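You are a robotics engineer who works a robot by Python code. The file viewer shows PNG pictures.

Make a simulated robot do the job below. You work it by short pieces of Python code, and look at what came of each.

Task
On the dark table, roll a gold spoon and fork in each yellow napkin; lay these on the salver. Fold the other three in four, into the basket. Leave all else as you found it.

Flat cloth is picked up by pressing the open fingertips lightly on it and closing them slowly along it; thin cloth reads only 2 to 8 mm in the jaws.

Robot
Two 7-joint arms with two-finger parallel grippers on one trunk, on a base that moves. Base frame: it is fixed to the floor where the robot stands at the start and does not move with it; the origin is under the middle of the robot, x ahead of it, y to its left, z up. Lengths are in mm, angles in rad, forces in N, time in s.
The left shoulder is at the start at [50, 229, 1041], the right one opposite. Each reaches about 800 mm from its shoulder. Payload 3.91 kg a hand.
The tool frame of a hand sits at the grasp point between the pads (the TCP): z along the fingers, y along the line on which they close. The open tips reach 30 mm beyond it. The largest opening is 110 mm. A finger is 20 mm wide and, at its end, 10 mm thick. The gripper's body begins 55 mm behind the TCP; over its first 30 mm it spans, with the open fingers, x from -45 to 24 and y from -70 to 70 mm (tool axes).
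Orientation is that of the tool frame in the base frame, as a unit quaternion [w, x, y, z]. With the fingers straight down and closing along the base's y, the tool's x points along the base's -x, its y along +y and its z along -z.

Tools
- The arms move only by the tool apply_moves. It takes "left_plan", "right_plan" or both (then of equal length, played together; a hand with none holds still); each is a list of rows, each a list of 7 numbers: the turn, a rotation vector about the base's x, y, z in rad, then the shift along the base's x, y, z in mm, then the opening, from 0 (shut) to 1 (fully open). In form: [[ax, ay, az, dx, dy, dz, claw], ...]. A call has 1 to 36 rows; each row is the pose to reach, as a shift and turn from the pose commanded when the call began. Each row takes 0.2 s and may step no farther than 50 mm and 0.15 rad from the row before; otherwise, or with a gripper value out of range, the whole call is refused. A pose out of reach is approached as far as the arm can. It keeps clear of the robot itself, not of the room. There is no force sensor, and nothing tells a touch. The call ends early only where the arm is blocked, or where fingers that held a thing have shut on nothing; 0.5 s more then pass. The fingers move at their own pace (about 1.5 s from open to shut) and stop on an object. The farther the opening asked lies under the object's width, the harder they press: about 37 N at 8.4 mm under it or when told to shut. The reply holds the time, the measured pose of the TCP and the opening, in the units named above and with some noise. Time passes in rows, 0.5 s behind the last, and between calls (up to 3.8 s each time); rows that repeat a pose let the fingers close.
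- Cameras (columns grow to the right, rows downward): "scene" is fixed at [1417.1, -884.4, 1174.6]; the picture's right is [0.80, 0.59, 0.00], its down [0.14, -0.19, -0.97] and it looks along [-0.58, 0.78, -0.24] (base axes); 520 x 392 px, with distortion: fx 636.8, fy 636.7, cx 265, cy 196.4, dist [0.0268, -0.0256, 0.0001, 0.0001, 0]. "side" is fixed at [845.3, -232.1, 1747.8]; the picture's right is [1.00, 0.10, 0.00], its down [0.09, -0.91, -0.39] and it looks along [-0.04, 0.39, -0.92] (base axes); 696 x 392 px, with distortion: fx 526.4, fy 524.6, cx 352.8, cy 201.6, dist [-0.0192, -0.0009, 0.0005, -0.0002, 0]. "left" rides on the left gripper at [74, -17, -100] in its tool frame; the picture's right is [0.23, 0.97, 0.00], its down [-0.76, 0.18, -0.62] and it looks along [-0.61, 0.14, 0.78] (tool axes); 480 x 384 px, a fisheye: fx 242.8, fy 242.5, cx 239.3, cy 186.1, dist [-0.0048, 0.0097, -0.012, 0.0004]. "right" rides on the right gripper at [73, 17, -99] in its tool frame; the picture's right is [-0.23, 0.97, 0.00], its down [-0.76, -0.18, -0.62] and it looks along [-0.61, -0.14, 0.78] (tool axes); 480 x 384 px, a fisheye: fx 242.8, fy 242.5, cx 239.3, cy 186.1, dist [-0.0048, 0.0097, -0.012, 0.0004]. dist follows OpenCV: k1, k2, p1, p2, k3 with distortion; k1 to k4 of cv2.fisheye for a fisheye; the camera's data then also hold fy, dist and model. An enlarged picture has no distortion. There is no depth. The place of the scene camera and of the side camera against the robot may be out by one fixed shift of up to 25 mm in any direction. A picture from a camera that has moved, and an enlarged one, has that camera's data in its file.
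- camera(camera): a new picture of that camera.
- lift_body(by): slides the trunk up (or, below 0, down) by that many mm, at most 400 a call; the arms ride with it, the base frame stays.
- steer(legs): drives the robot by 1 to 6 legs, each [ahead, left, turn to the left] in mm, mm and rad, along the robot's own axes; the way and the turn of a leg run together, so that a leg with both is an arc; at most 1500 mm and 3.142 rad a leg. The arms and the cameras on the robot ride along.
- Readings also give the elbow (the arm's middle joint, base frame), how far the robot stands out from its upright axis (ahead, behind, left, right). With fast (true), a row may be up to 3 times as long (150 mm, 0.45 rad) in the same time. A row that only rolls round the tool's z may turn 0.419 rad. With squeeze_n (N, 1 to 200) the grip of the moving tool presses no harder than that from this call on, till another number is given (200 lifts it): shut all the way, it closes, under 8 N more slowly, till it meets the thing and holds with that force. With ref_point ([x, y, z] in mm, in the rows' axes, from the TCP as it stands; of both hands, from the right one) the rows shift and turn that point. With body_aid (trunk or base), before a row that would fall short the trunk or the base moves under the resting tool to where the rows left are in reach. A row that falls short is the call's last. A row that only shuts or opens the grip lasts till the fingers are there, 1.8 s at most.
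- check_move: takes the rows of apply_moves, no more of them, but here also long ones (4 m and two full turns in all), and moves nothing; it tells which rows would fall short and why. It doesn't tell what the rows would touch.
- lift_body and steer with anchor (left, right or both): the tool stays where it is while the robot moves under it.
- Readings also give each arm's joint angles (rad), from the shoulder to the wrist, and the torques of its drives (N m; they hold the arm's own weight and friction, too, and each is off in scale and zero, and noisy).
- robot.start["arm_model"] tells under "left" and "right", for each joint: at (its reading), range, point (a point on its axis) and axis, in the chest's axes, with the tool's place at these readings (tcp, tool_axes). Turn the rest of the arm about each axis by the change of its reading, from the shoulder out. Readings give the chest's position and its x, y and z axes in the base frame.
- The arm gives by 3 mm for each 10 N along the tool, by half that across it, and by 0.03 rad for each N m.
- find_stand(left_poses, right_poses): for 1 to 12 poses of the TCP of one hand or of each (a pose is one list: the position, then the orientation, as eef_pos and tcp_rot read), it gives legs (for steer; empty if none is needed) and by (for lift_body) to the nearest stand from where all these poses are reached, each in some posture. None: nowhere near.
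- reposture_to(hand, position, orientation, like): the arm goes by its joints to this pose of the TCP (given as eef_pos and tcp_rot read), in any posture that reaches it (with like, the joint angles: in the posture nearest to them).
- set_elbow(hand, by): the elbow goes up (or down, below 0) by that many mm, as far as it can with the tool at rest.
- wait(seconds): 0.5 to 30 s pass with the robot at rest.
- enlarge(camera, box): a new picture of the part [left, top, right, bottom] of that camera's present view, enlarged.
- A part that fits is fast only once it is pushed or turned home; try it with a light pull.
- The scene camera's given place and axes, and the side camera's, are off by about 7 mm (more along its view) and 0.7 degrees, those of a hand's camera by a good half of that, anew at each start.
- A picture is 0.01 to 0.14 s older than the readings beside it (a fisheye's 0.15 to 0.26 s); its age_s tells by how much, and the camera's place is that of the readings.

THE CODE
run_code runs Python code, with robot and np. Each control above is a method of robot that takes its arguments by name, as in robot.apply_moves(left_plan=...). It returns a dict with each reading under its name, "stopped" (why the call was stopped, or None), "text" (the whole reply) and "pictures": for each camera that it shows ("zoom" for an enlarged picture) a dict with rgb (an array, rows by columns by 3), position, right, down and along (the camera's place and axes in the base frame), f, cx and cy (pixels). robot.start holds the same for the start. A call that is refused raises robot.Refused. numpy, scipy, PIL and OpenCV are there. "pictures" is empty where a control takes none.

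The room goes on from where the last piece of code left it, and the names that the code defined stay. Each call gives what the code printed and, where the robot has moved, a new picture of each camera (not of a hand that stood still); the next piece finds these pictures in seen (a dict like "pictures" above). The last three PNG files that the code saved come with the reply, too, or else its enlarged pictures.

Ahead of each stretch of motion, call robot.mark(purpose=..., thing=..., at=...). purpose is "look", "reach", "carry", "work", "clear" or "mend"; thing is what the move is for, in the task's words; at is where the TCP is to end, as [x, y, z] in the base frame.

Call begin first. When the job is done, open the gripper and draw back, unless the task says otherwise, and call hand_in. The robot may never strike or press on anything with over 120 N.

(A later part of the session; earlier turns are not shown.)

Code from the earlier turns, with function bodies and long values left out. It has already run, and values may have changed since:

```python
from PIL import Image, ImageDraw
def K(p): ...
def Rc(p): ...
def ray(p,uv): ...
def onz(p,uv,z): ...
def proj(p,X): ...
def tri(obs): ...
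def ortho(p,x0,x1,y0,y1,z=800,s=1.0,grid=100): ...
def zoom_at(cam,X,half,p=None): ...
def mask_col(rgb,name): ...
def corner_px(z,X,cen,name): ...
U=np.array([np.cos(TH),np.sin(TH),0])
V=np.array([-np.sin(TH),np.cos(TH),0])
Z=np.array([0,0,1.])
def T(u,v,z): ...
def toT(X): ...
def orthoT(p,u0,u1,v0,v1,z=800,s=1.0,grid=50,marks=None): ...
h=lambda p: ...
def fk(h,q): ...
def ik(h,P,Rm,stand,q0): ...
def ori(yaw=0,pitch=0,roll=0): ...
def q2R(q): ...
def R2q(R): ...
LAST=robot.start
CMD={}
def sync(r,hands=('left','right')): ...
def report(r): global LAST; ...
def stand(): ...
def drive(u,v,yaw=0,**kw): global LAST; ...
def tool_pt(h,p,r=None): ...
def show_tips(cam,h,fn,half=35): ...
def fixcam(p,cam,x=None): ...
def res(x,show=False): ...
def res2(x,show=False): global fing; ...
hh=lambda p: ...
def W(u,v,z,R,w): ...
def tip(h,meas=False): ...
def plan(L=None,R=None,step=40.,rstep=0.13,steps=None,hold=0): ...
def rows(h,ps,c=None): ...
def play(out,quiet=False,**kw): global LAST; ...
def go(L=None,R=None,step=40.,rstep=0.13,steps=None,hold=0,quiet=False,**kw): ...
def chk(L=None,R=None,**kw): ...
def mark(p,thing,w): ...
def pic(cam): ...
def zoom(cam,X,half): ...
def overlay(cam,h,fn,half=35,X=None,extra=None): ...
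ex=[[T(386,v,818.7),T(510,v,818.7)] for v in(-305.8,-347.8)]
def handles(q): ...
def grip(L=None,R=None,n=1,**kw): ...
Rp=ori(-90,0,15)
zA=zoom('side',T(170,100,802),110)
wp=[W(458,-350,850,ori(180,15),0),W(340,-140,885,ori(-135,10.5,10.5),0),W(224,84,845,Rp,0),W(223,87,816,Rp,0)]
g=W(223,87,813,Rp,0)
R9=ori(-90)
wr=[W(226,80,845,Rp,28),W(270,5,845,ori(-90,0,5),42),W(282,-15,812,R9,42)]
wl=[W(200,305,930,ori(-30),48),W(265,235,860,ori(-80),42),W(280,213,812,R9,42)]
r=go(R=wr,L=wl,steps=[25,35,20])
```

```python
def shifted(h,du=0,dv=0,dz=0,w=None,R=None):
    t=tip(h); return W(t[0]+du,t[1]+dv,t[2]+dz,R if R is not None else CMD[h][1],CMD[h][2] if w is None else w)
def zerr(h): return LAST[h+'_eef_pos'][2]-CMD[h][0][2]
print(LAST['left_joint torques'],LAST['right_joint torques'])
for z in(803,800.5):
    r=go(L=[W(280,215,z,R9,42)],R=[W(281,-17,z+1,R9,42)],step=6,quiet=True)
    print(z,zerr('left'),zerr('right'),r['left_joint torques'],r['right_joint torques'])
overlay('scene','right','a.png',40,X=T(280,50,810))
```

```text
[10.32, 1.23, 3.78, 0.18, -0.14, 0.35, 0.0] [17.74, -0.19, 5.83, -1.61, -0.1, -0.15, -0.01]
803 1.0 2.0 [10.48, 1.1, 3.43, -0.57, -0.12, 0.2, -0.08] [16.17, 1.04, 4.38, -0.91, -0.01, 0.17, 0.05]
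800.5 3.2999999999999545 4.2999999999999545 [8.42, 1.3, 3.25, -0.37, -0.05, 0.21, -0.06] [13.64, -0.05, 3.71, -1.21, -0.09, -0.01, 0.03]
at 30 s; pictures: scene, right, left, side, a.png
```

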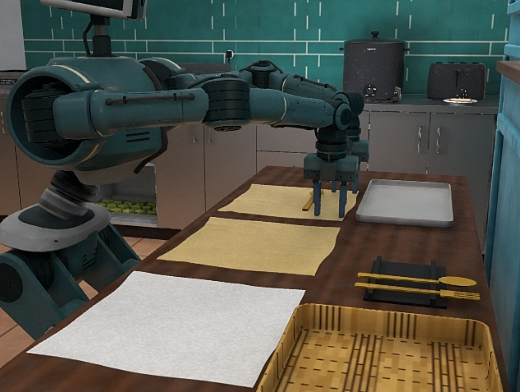

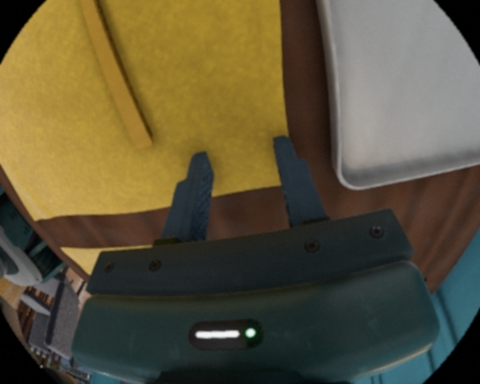

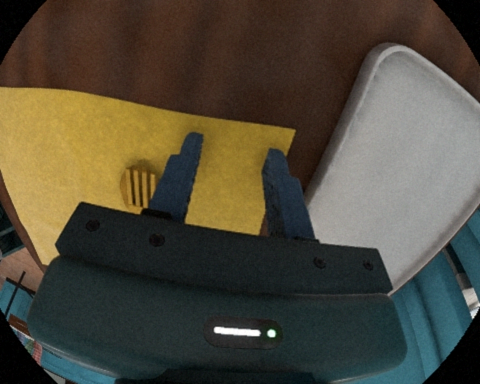

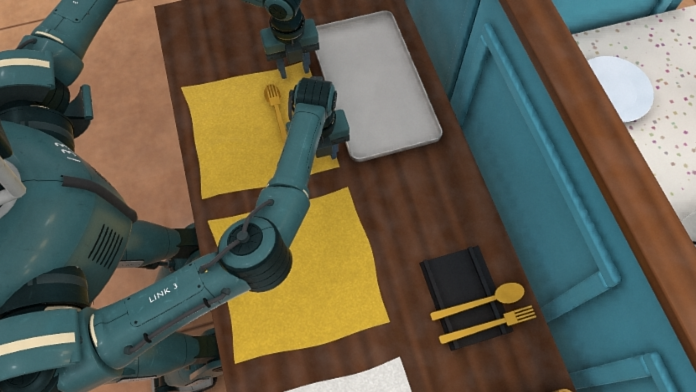

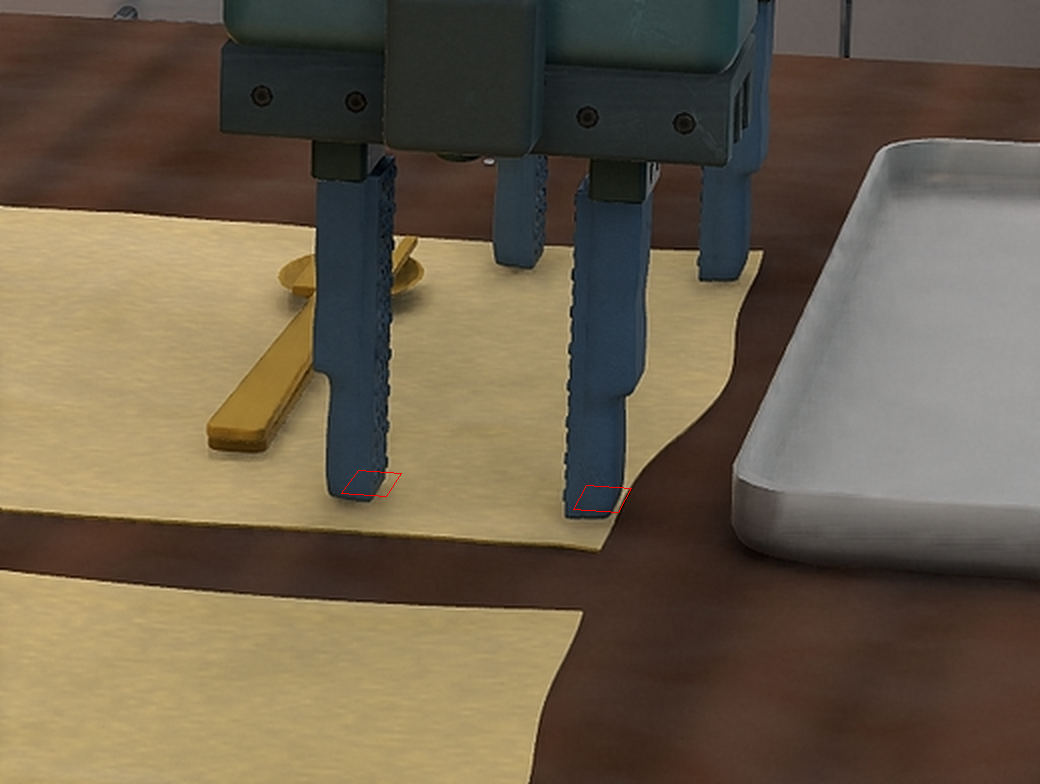

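```python
def pinch(hs,dirs,w0,n=7,dz=None,squeeze=25,quiet=False):
    out={}
    for h in hs:
        c=CMD[h]; d=dirs[h]; ps=[]
        for i in range(1,n+1):
            w=w0*(1-i/n); s=(w0-max(w,4))/2
            ps.append([c[0]+(U*d[0]+V*d[1])*s+Z*(dz[h] if dz else 0),c[1],w])
        out[h]=ps+[ps[-1]]
    return play(out,quiet,squeeze_n=squeeze)
mark('work','yellow napkin',shifted('right',-19))
r=pinch(['left','right'],{'left':(-1,0),'right':(-1,0)},42,dz={'left':0.5,'right':1.5})
overlay('scene','right','a.png',40,X=T(270,50,810)); overlay('right','right','b.png',90); overlay('left','left','c.png',90)
```

```text
t=32.4 stopped=None
 left: T=[261.7 214.5 833.5] err=[ 0.7 -0.5  2.5] rerr=0.004 w=1.9 q=[ 1.74  1.02 -1.86  1.65  1.65 -1.42 -0.96]
 right: T=[262.6 -16.6 835.5] err=[0.6 0.4 2.5] rerr=0.004 w=1.9 q=[ 1.7  -0.13 -1.83  1.09 -1.32  1.39 -0.4 ]
at 32 s; pictures: scene, right, left, side, a.png, b.png, c.png
```

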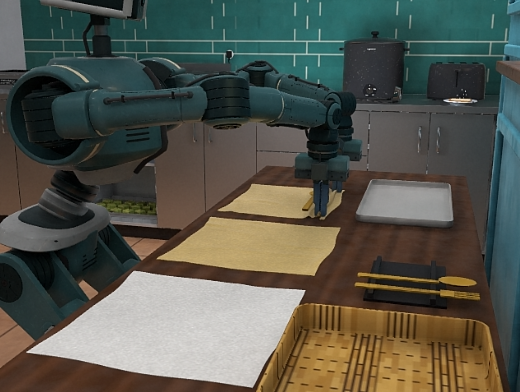

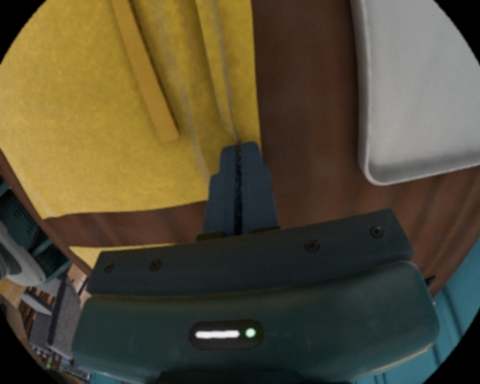

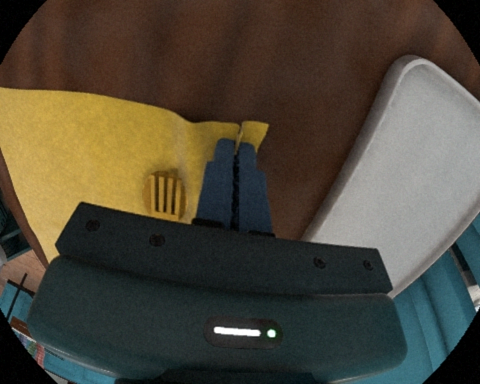

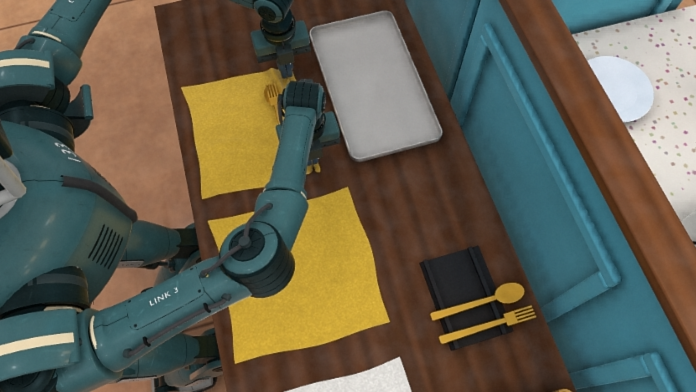

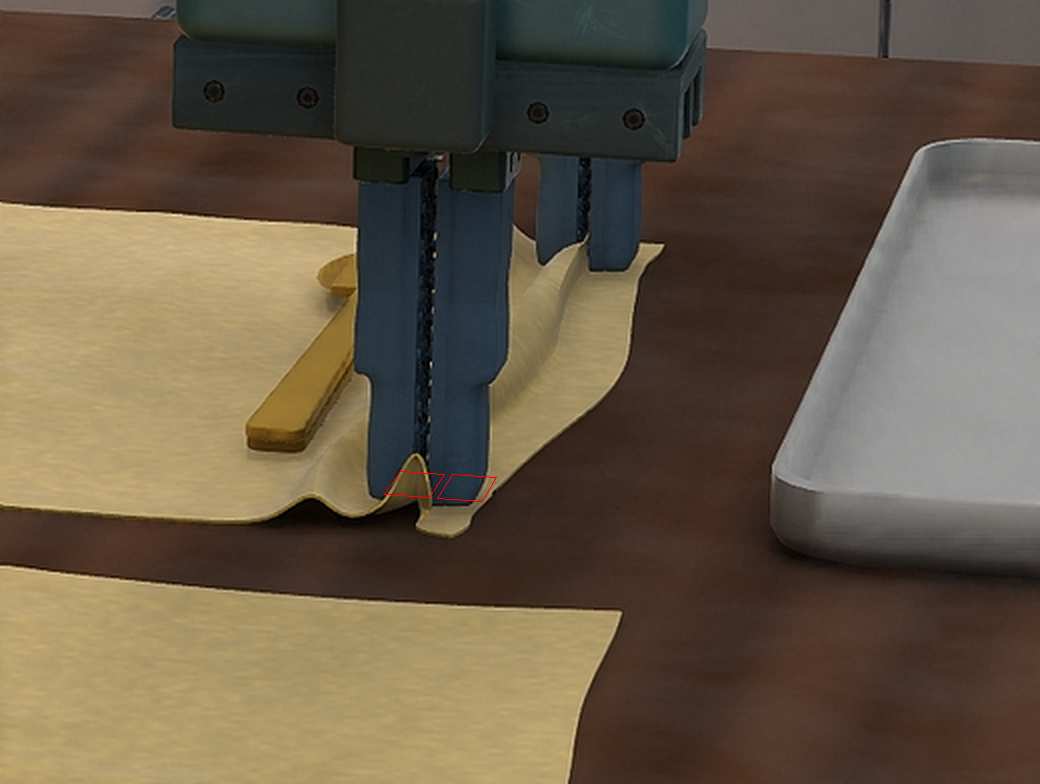

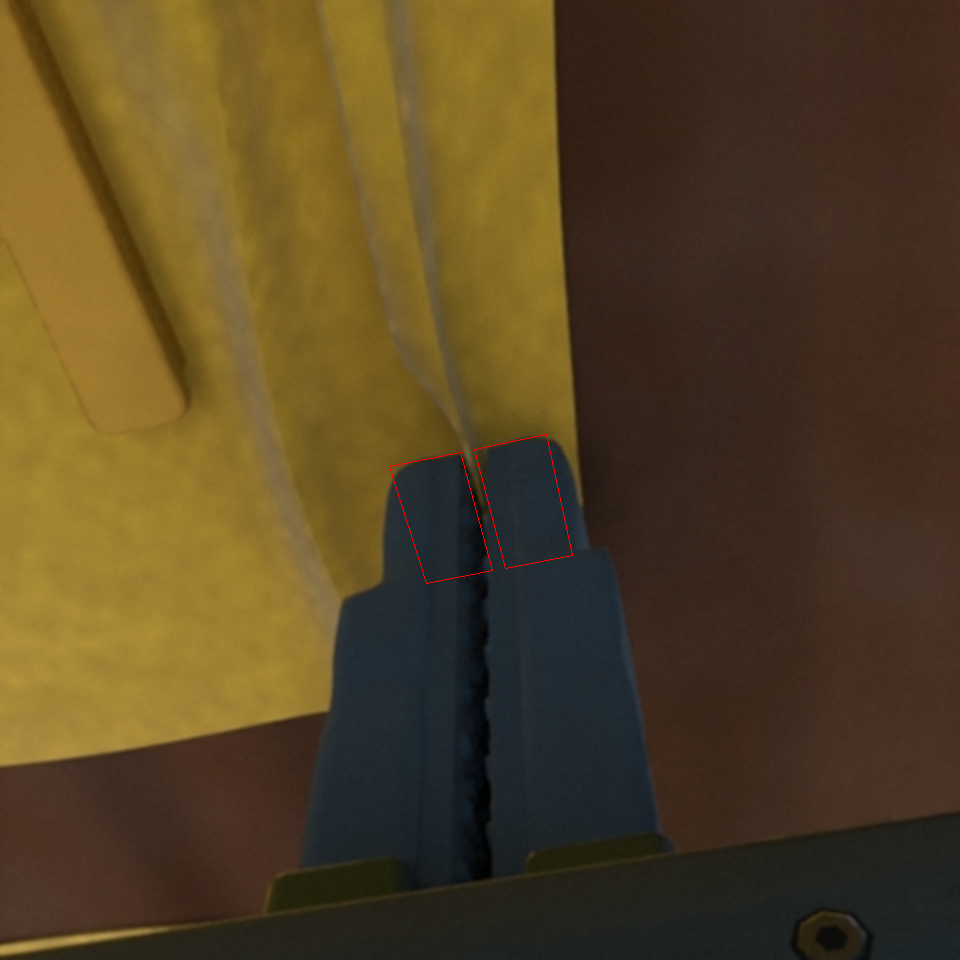

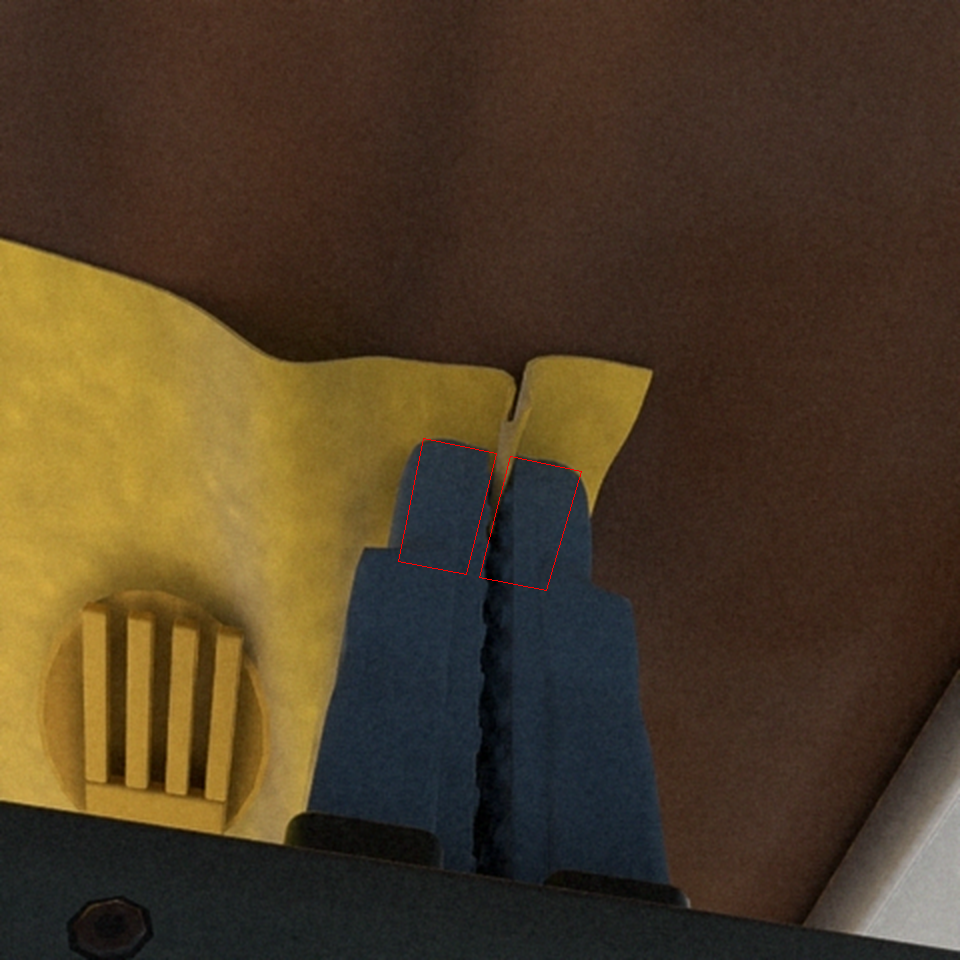

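```python
def both(pts,vl,vr,yl=-90,yr=-90,w=0,dzr=2,dur=3):
    L=[W(u,vl,z,ori(yl,p),w) for u,z,p in pts]; R=[W(u+dur,vr,z+dzr,ori(yr,p),w) for u,z,p in pts]; return dict(L=L,R=R)
a=both([(255,826,12),(232,838,30),(208,825,45)],214,-16)
chk(**a)
mark('work','yellow napkin',a['R'][-1])
r=go(**a,step=15)
overlay('scene','right','a.png',45,X=T(220,50,820)); overlay('right','right','b.png',120); overlay('left','left','c.png',120)
```

```text
7 rows: every row is in reach
t=34.4 stopped=None
 left: T=[186.8 213.5 846.2] err=[ 0.1 -0.5 -0. ] rerr=0.002 w=1.9 q=[ 1.68  1.57 -1.95  2.43  0.65 -0.97 -0.4 ]
 right: T=[189.6 -15.7 848.4] err=[-0.2  0.3  0.2] rerr=0.005 w=1.9 q=[ 2.01 -0.22 -2.06  1.84 -2.02  1.3   0.64]
at 34 s; pictures: scene, right, left, side, a.png, b.png, c.png
```

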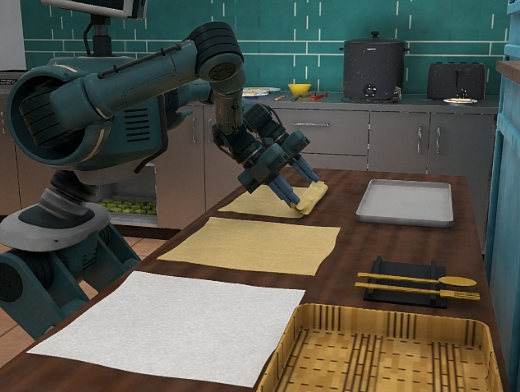

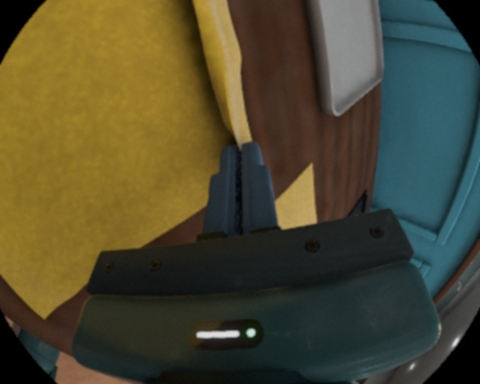

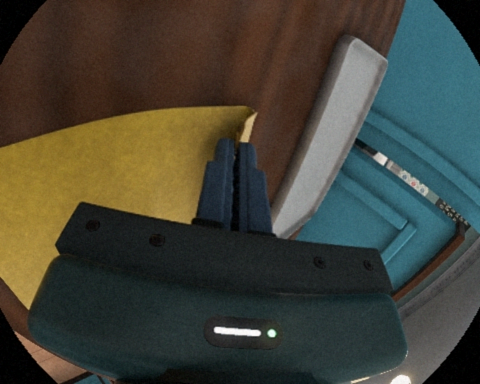

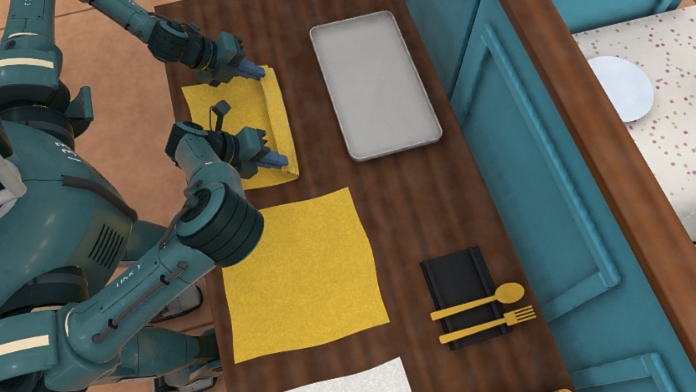

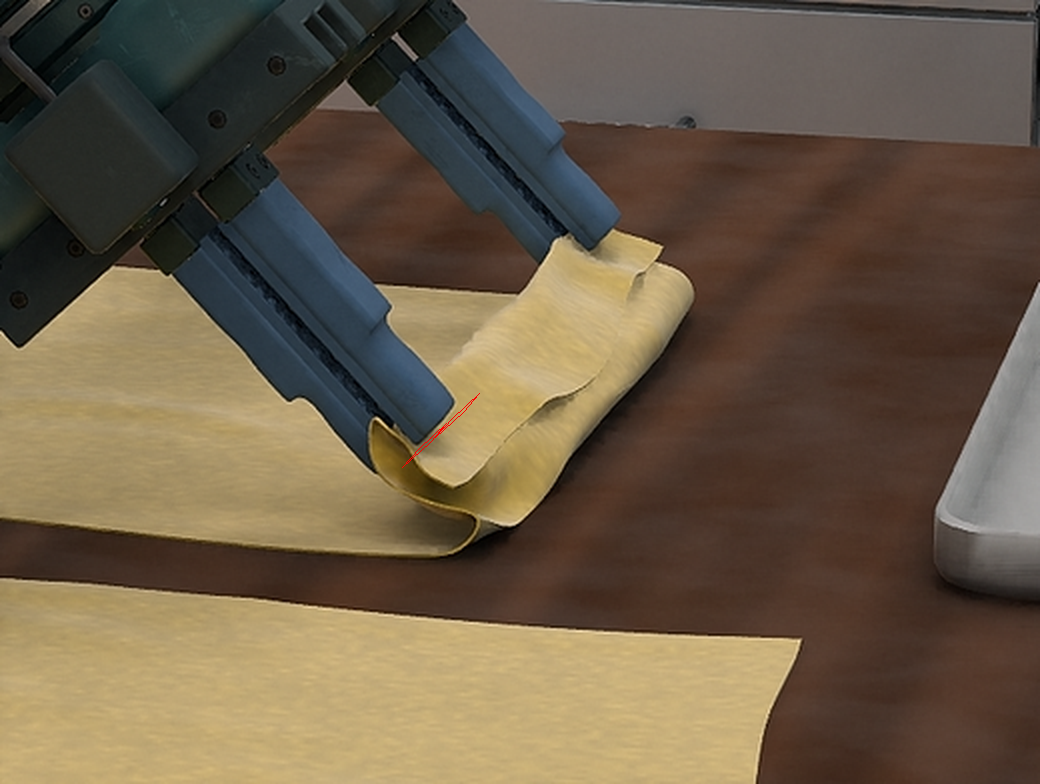

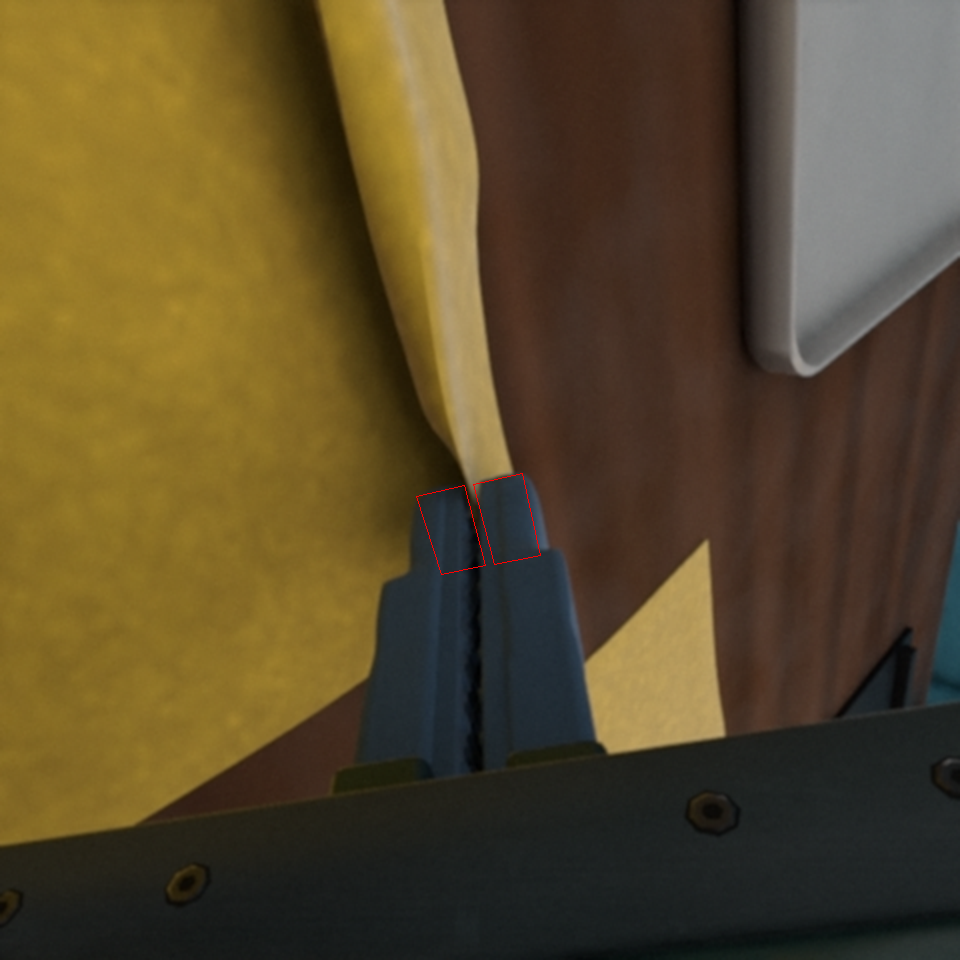

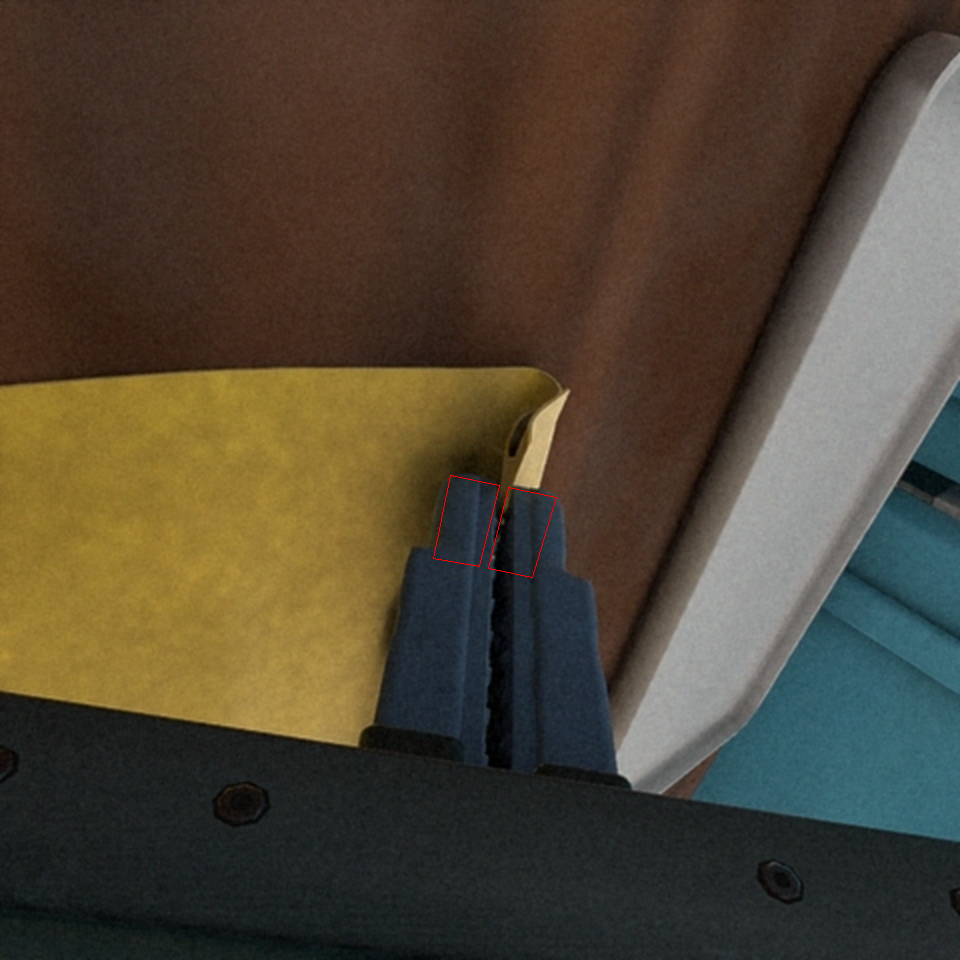

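```python
a=both([(202,815,45)],214,-16); go(**a,step=8,quiet=True)
mark('clear','yellow napkin',a['R'][-1])
r=grip(L=30,R=30,n=2)
overlay('scene','right','a.png',45,X=T(220,50,820))
zA=zoom('side',T(200,100,802),90); orthoT(zA,100,300,-70,270,z=812,s=3).save('c.png')
```

```text
t=36.3 stopped=None
 left: T=[181.7 213.1 841.9] err=[ 0.9 -0.9  5.7] rerr=0.016 w=28.3 q=[ 1.66  1.58 -1.96  2.44  0.58 -0.95 -0.37]
 right: T=[185.4 -15.3 844.1] err=[1.6 0.7 5.9] rerr=0.015 w=28.2 q=[ 1.98 -0.23 -2.06  1.85 -2.06  1.33  0.66]
at 36 s; pictures: scene, right, left, side, a.png, c.png
```

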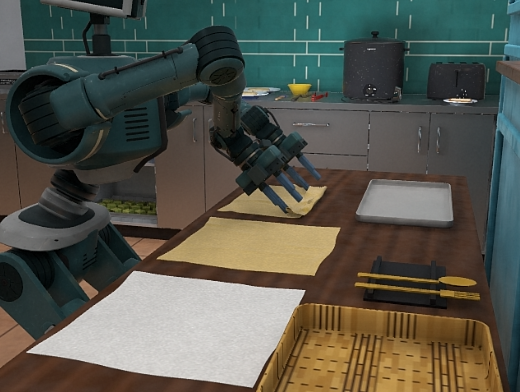

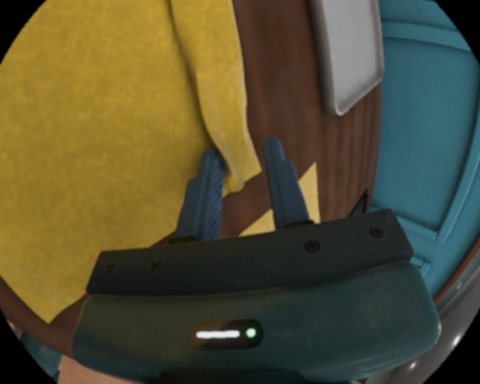

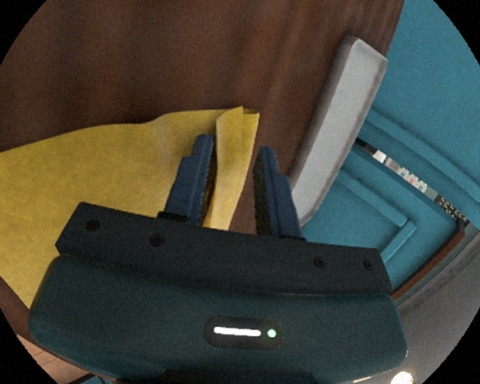

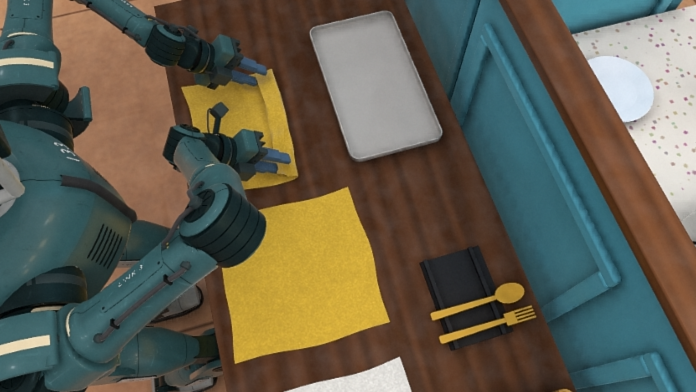

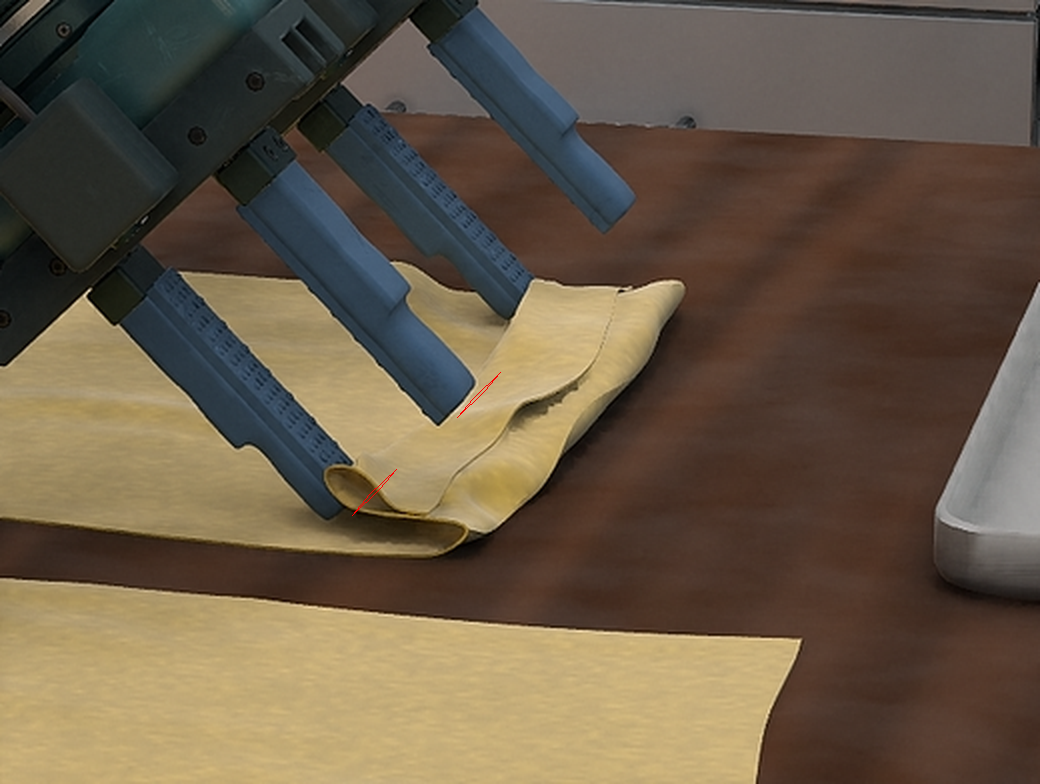

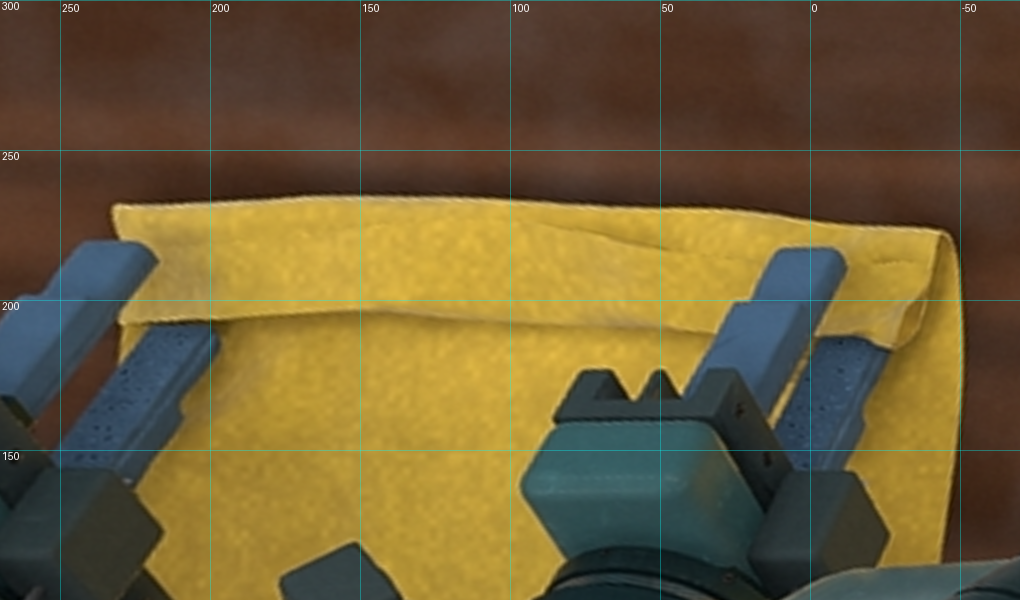

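```python
a=both([(178,832,42),(100,850,15),(50,815,0)],216,-13,w=26)
mark('reach','yellow napkin',a['R'][-1])
r=go(**a,steps=[15,35,25])
overlay('scene','right','a.png',65,X=T(140,50,820))
def top(cam,u0,u1,v0,v1,z,fn,s=3,grid=50,marks=None):
    p=pic(cam); uv=proj(p,[T(u,v,z) for u in np.linspace(u0,u1,5) for v in np.linspace(v0,v1,5)]); H,Wd=p['rgb'].shape[:2]
    uv=uv[np.abs(uv).max(1)<3000]
    b=[int(max(0,uv[:,0].min())),int(max(0,uv[:,1].min())),int(min(Wd,uv[:,0].max()+1)),int(min(H,uv[:,1].max()+1))]
    q=fixcam(robot.enlarge(camera=cam,box=b)['pictures']['zoom'],cam) if cam in('side','scene') else p
    im=orthoT(q,u0,u1,v0,v1,z=z,s=s,grid=grid,marks=marks)
    if fn: im.save(fn)
    return im
def fmarks(h):
    w=LAST[h+'_grip_width']/2
    return [toT(tool_pt(h,[a,s*b,30]))[:2] for s in(1,-1) for a in(-10,10) for b in(w,w+10)]
def handviews(fn,half=70,z=802,s=4,hs=('left','right'),grid=20):
    ims=[]
    for h in hs:
        t=tip(h,True); q=zoom(h,T(t[0],t[1],z),110); ims.append(np.array(orthoT(q,t[0]-half,t[0]+half,t[1]-half,t[1]+half,z=z,s=s,grid=grid,marks=fmarks(h)))[:2*half*s,:2*half*s])
    Image.fromarray(np.hstack(ims)).save(fn)
top('side',0,300,-70,270,802,'b.png'); handviews('c.png',z=804)
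```

```text
t=38.6 stopped=None
 left: T=[ 50.3 215.7 845. ] err=[ 0.3 -0.3  0. ] rerr=0.004 w=25.3 q=[ 1.7   1.61 -1.73  2.46  1.55 -1.56 -0.72]
 right: T=[ 52.9 -12.2 847.2] err=[-0.1  0.8  0.2] rerr=0.004 w=25.9 q=[ 1.8  -0.09 -1.75  1.86 -1.4   1.32  0.32]
at 39 s; pictures: scene, right, left, side, a.png, b.png, c.png
```

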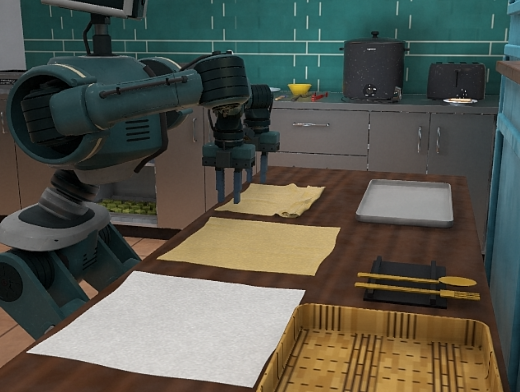

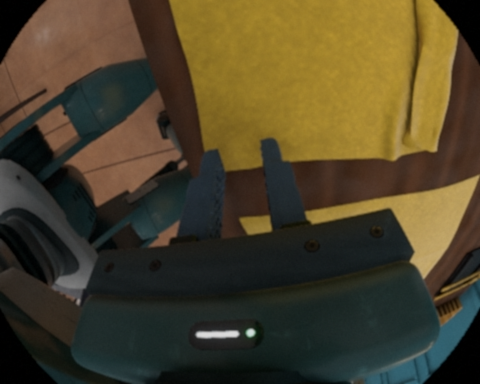

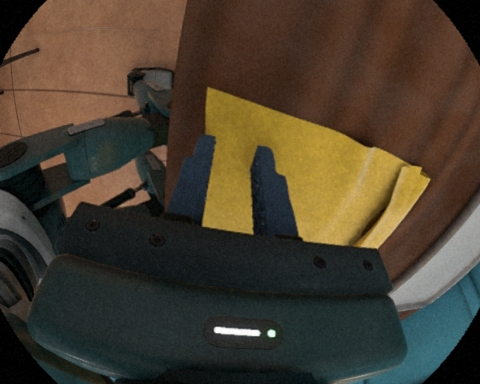

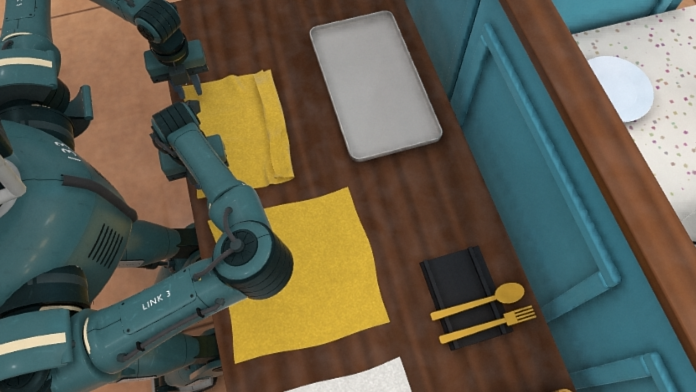

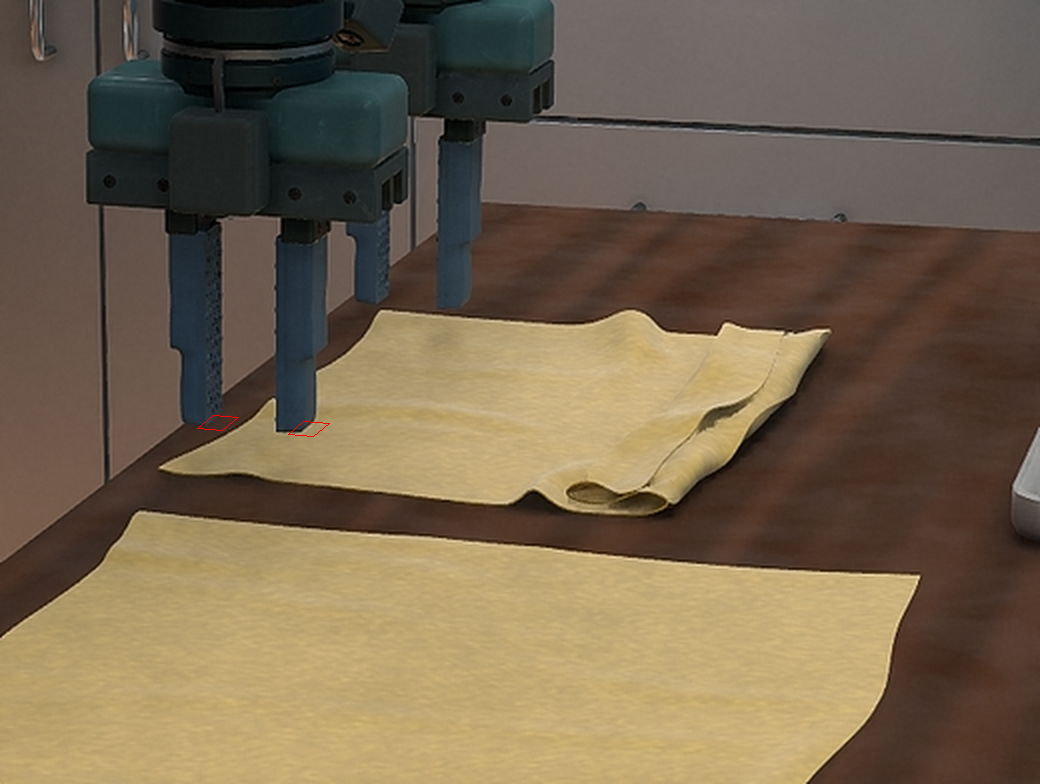

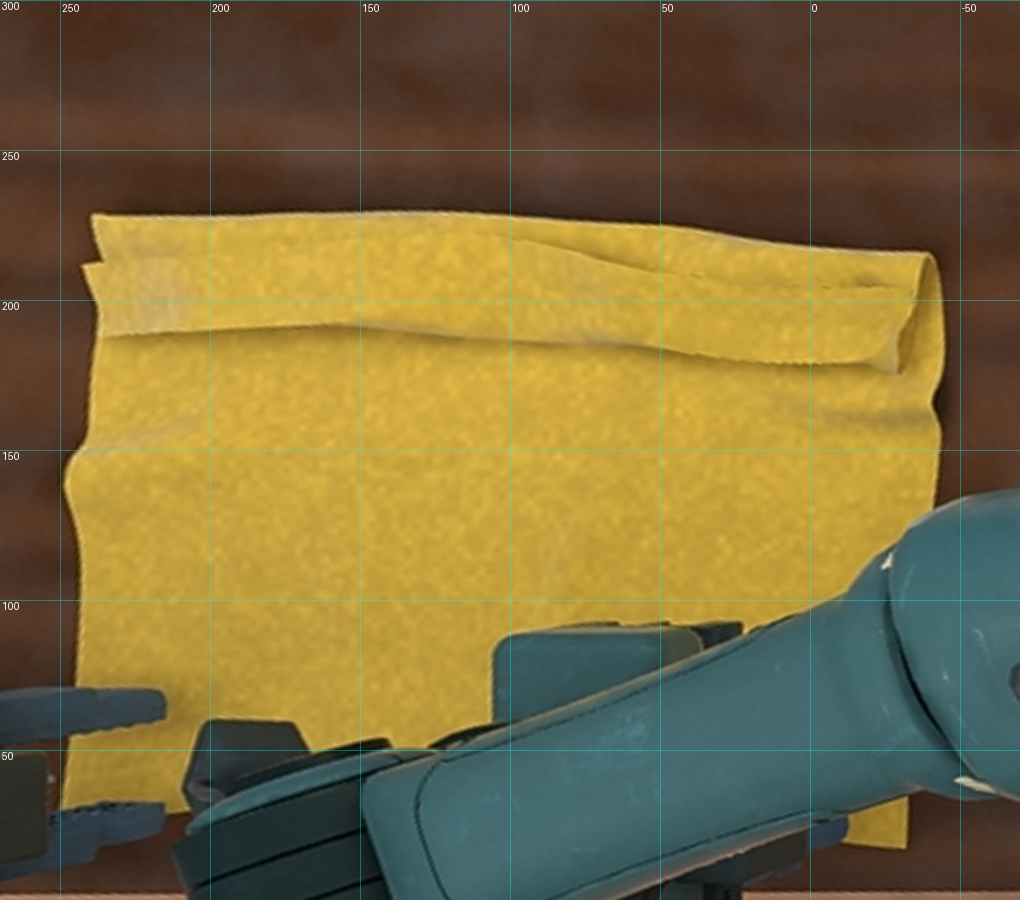

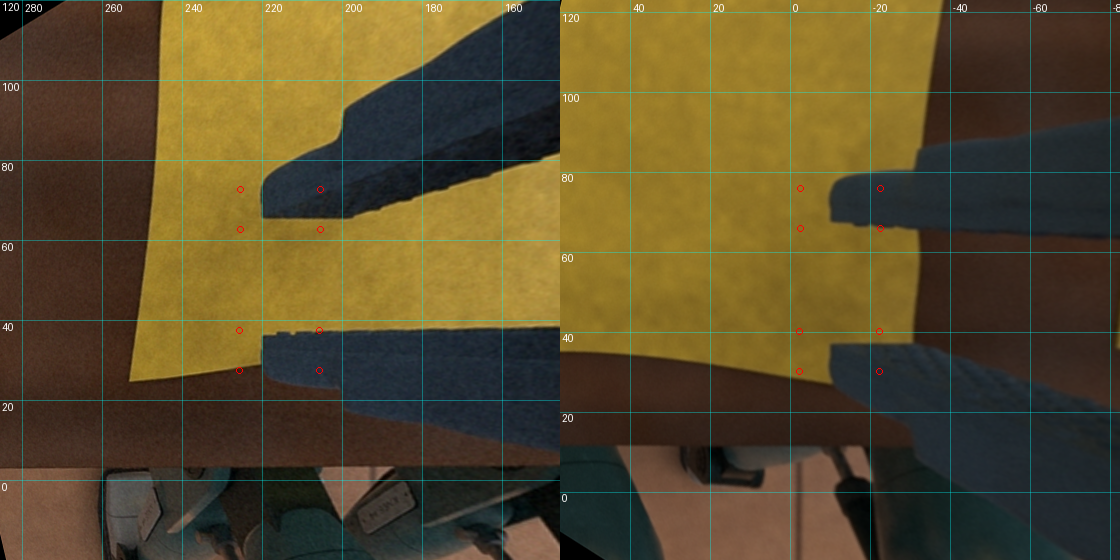

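```python
def touch(hs,press=2.2,maxit=4,verbose=True):
    """adjust z of the given hands until they press by about `press` mm"""
    for it in range(maxit):
        e={h:zerr(h) for h in hs}
        if verbose: print('zerr',{h:round(float(x),1) for h,x in e.items()},{h:round(float(tip(h)[2]+e[h]),1) for h in hs})
        d={h:(-(press+0.5) if e[h]<0.8 else e[h]-press) for h in hs}
        if all(abs(x)<1.1 for x in d.values()): return
        a={('L' if h=='left' else 'R'):[shifted(h,dz=d[h] if abs(d[h])>=0.6 else 0)] for h in hs}
        go(**a,quiet=True)
go(L=[W(48,218,801.5,R9,26)],R=[W(46,-8,802.5,R9,26)],step=8,quiet=True)
touch(['left','right'])
mark('work','yellow napkin',shifted('right',10))
r=pinch(['left','right'],{'left':(.8,0),'right':(.8,0)},26,n=5)
overlay('scene','right','a.png',35,X=T(50,50,810)); handviews('c.png',z=804,half=50,s=5)
```

```text
zerr {'left': 1.1, 'right': 0.4} {'left': 802.6, 'right': 802.9}
zerr {'left': 2.1, 'right': 2.3} {'left': 802.5, 'right': 802.1}
t=42.6 stopped=None
 left: T=[ 56.6 217.6 832.5] err=[-0.2 -0.4  2.1] rerr=0.003 w=1.8 q=[ 1.66  1.59 -1.75  2.43  1.5  -1.52 -0.73]
 right: T=[ 54.7  -7.2 832.2] err=[-0.1  0.8  2.4] rerr=0.004 w=1.9 q=[ 1.78 -0.11 -1.78  1.83 -1.43  1.3   0.32]
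at 43 s; pictures: scene, right, left, side, a.png, c.png
```

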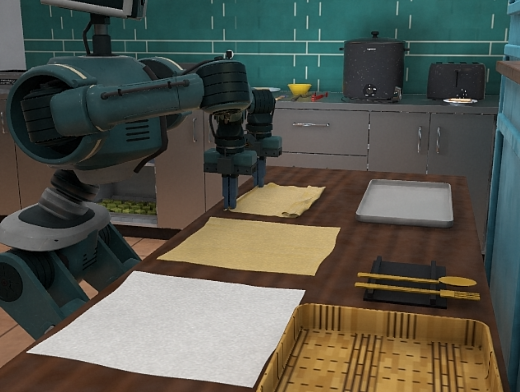

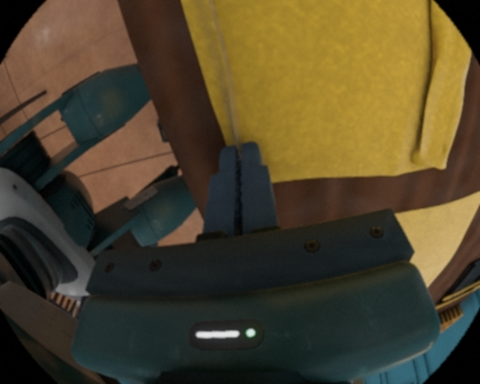

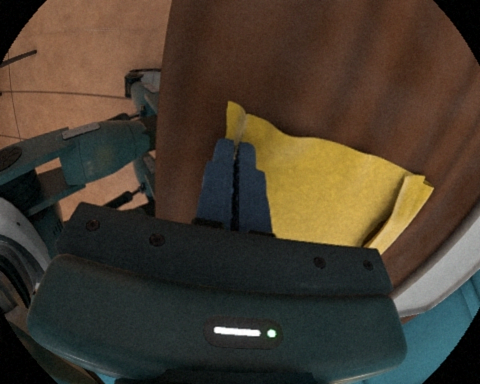

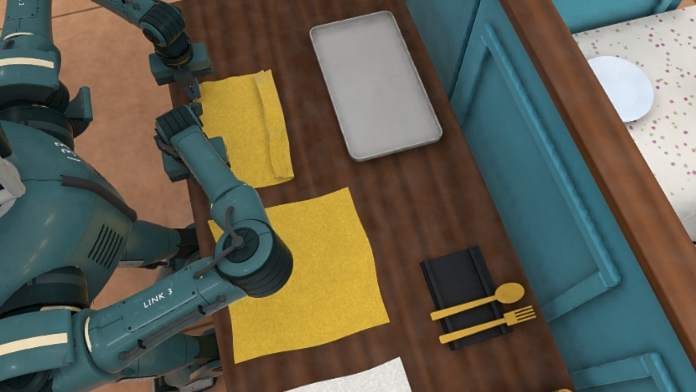

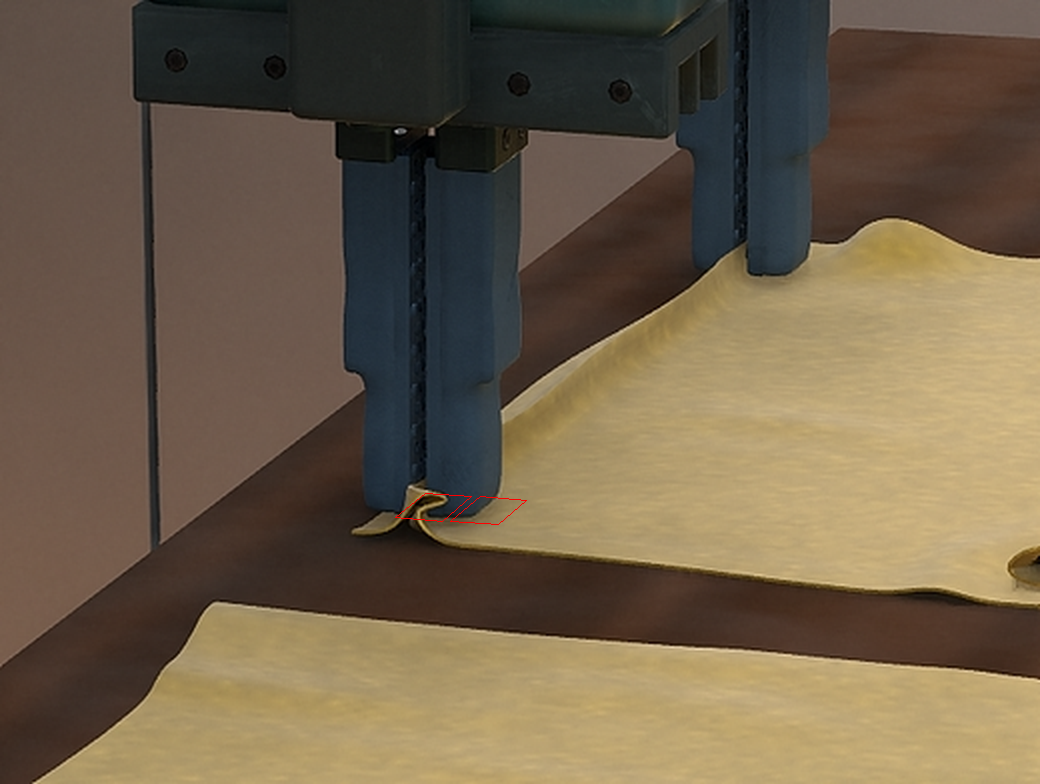

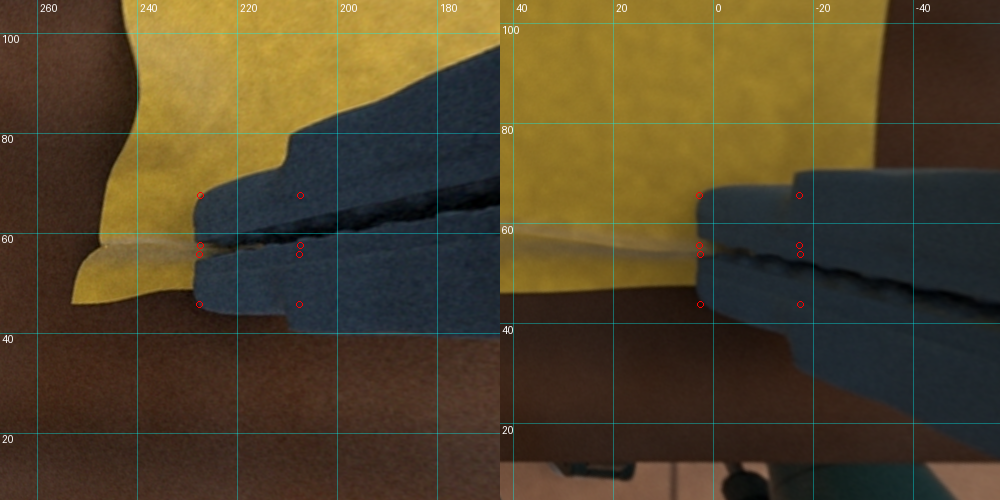

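```python
pts=[(66,830,0),(115,890,0),(190,912,0),(262,880,0),(300,820,0)]
a=dict(L=[W(u,217,z,R9,0) for u,z,p in pts],R=[W(u+1+3*(u>200),-8,z+1,R9,0) for u,z,p in pts])
chk(**a)
mark('work','yellow napkin',a['R'][-1])
r=go(**a,steps=[18,30,30,28,20])
overlay('scene','right','a.png',45,X=T(240,50,820)); top('side',130,340,-70,270,812,'b.png'); handviews('c.png',z=808,half=90,s=3)
```

```text
9 rows: every row is in reach
t=45.9 stopped=None
 left: T=[300.6 217.2 850.2] err=[0.6 0.2 0.2] rerr=0.005 w=1.8 q=[ 1.69  0.92 -1.75  1.46  1.66 -1.49 -1.04]
 right: T=[304.   -7.7 850.7] err=[-0.   0.3 -0.3] rerr=0.005 w=1.9 q=[ 1.65 -0.25 -1.76  0.76 -1.37  1.49 -0.59]
at 46 s; pictures: scene, right, left, side, a.png, b.png, c.png
```

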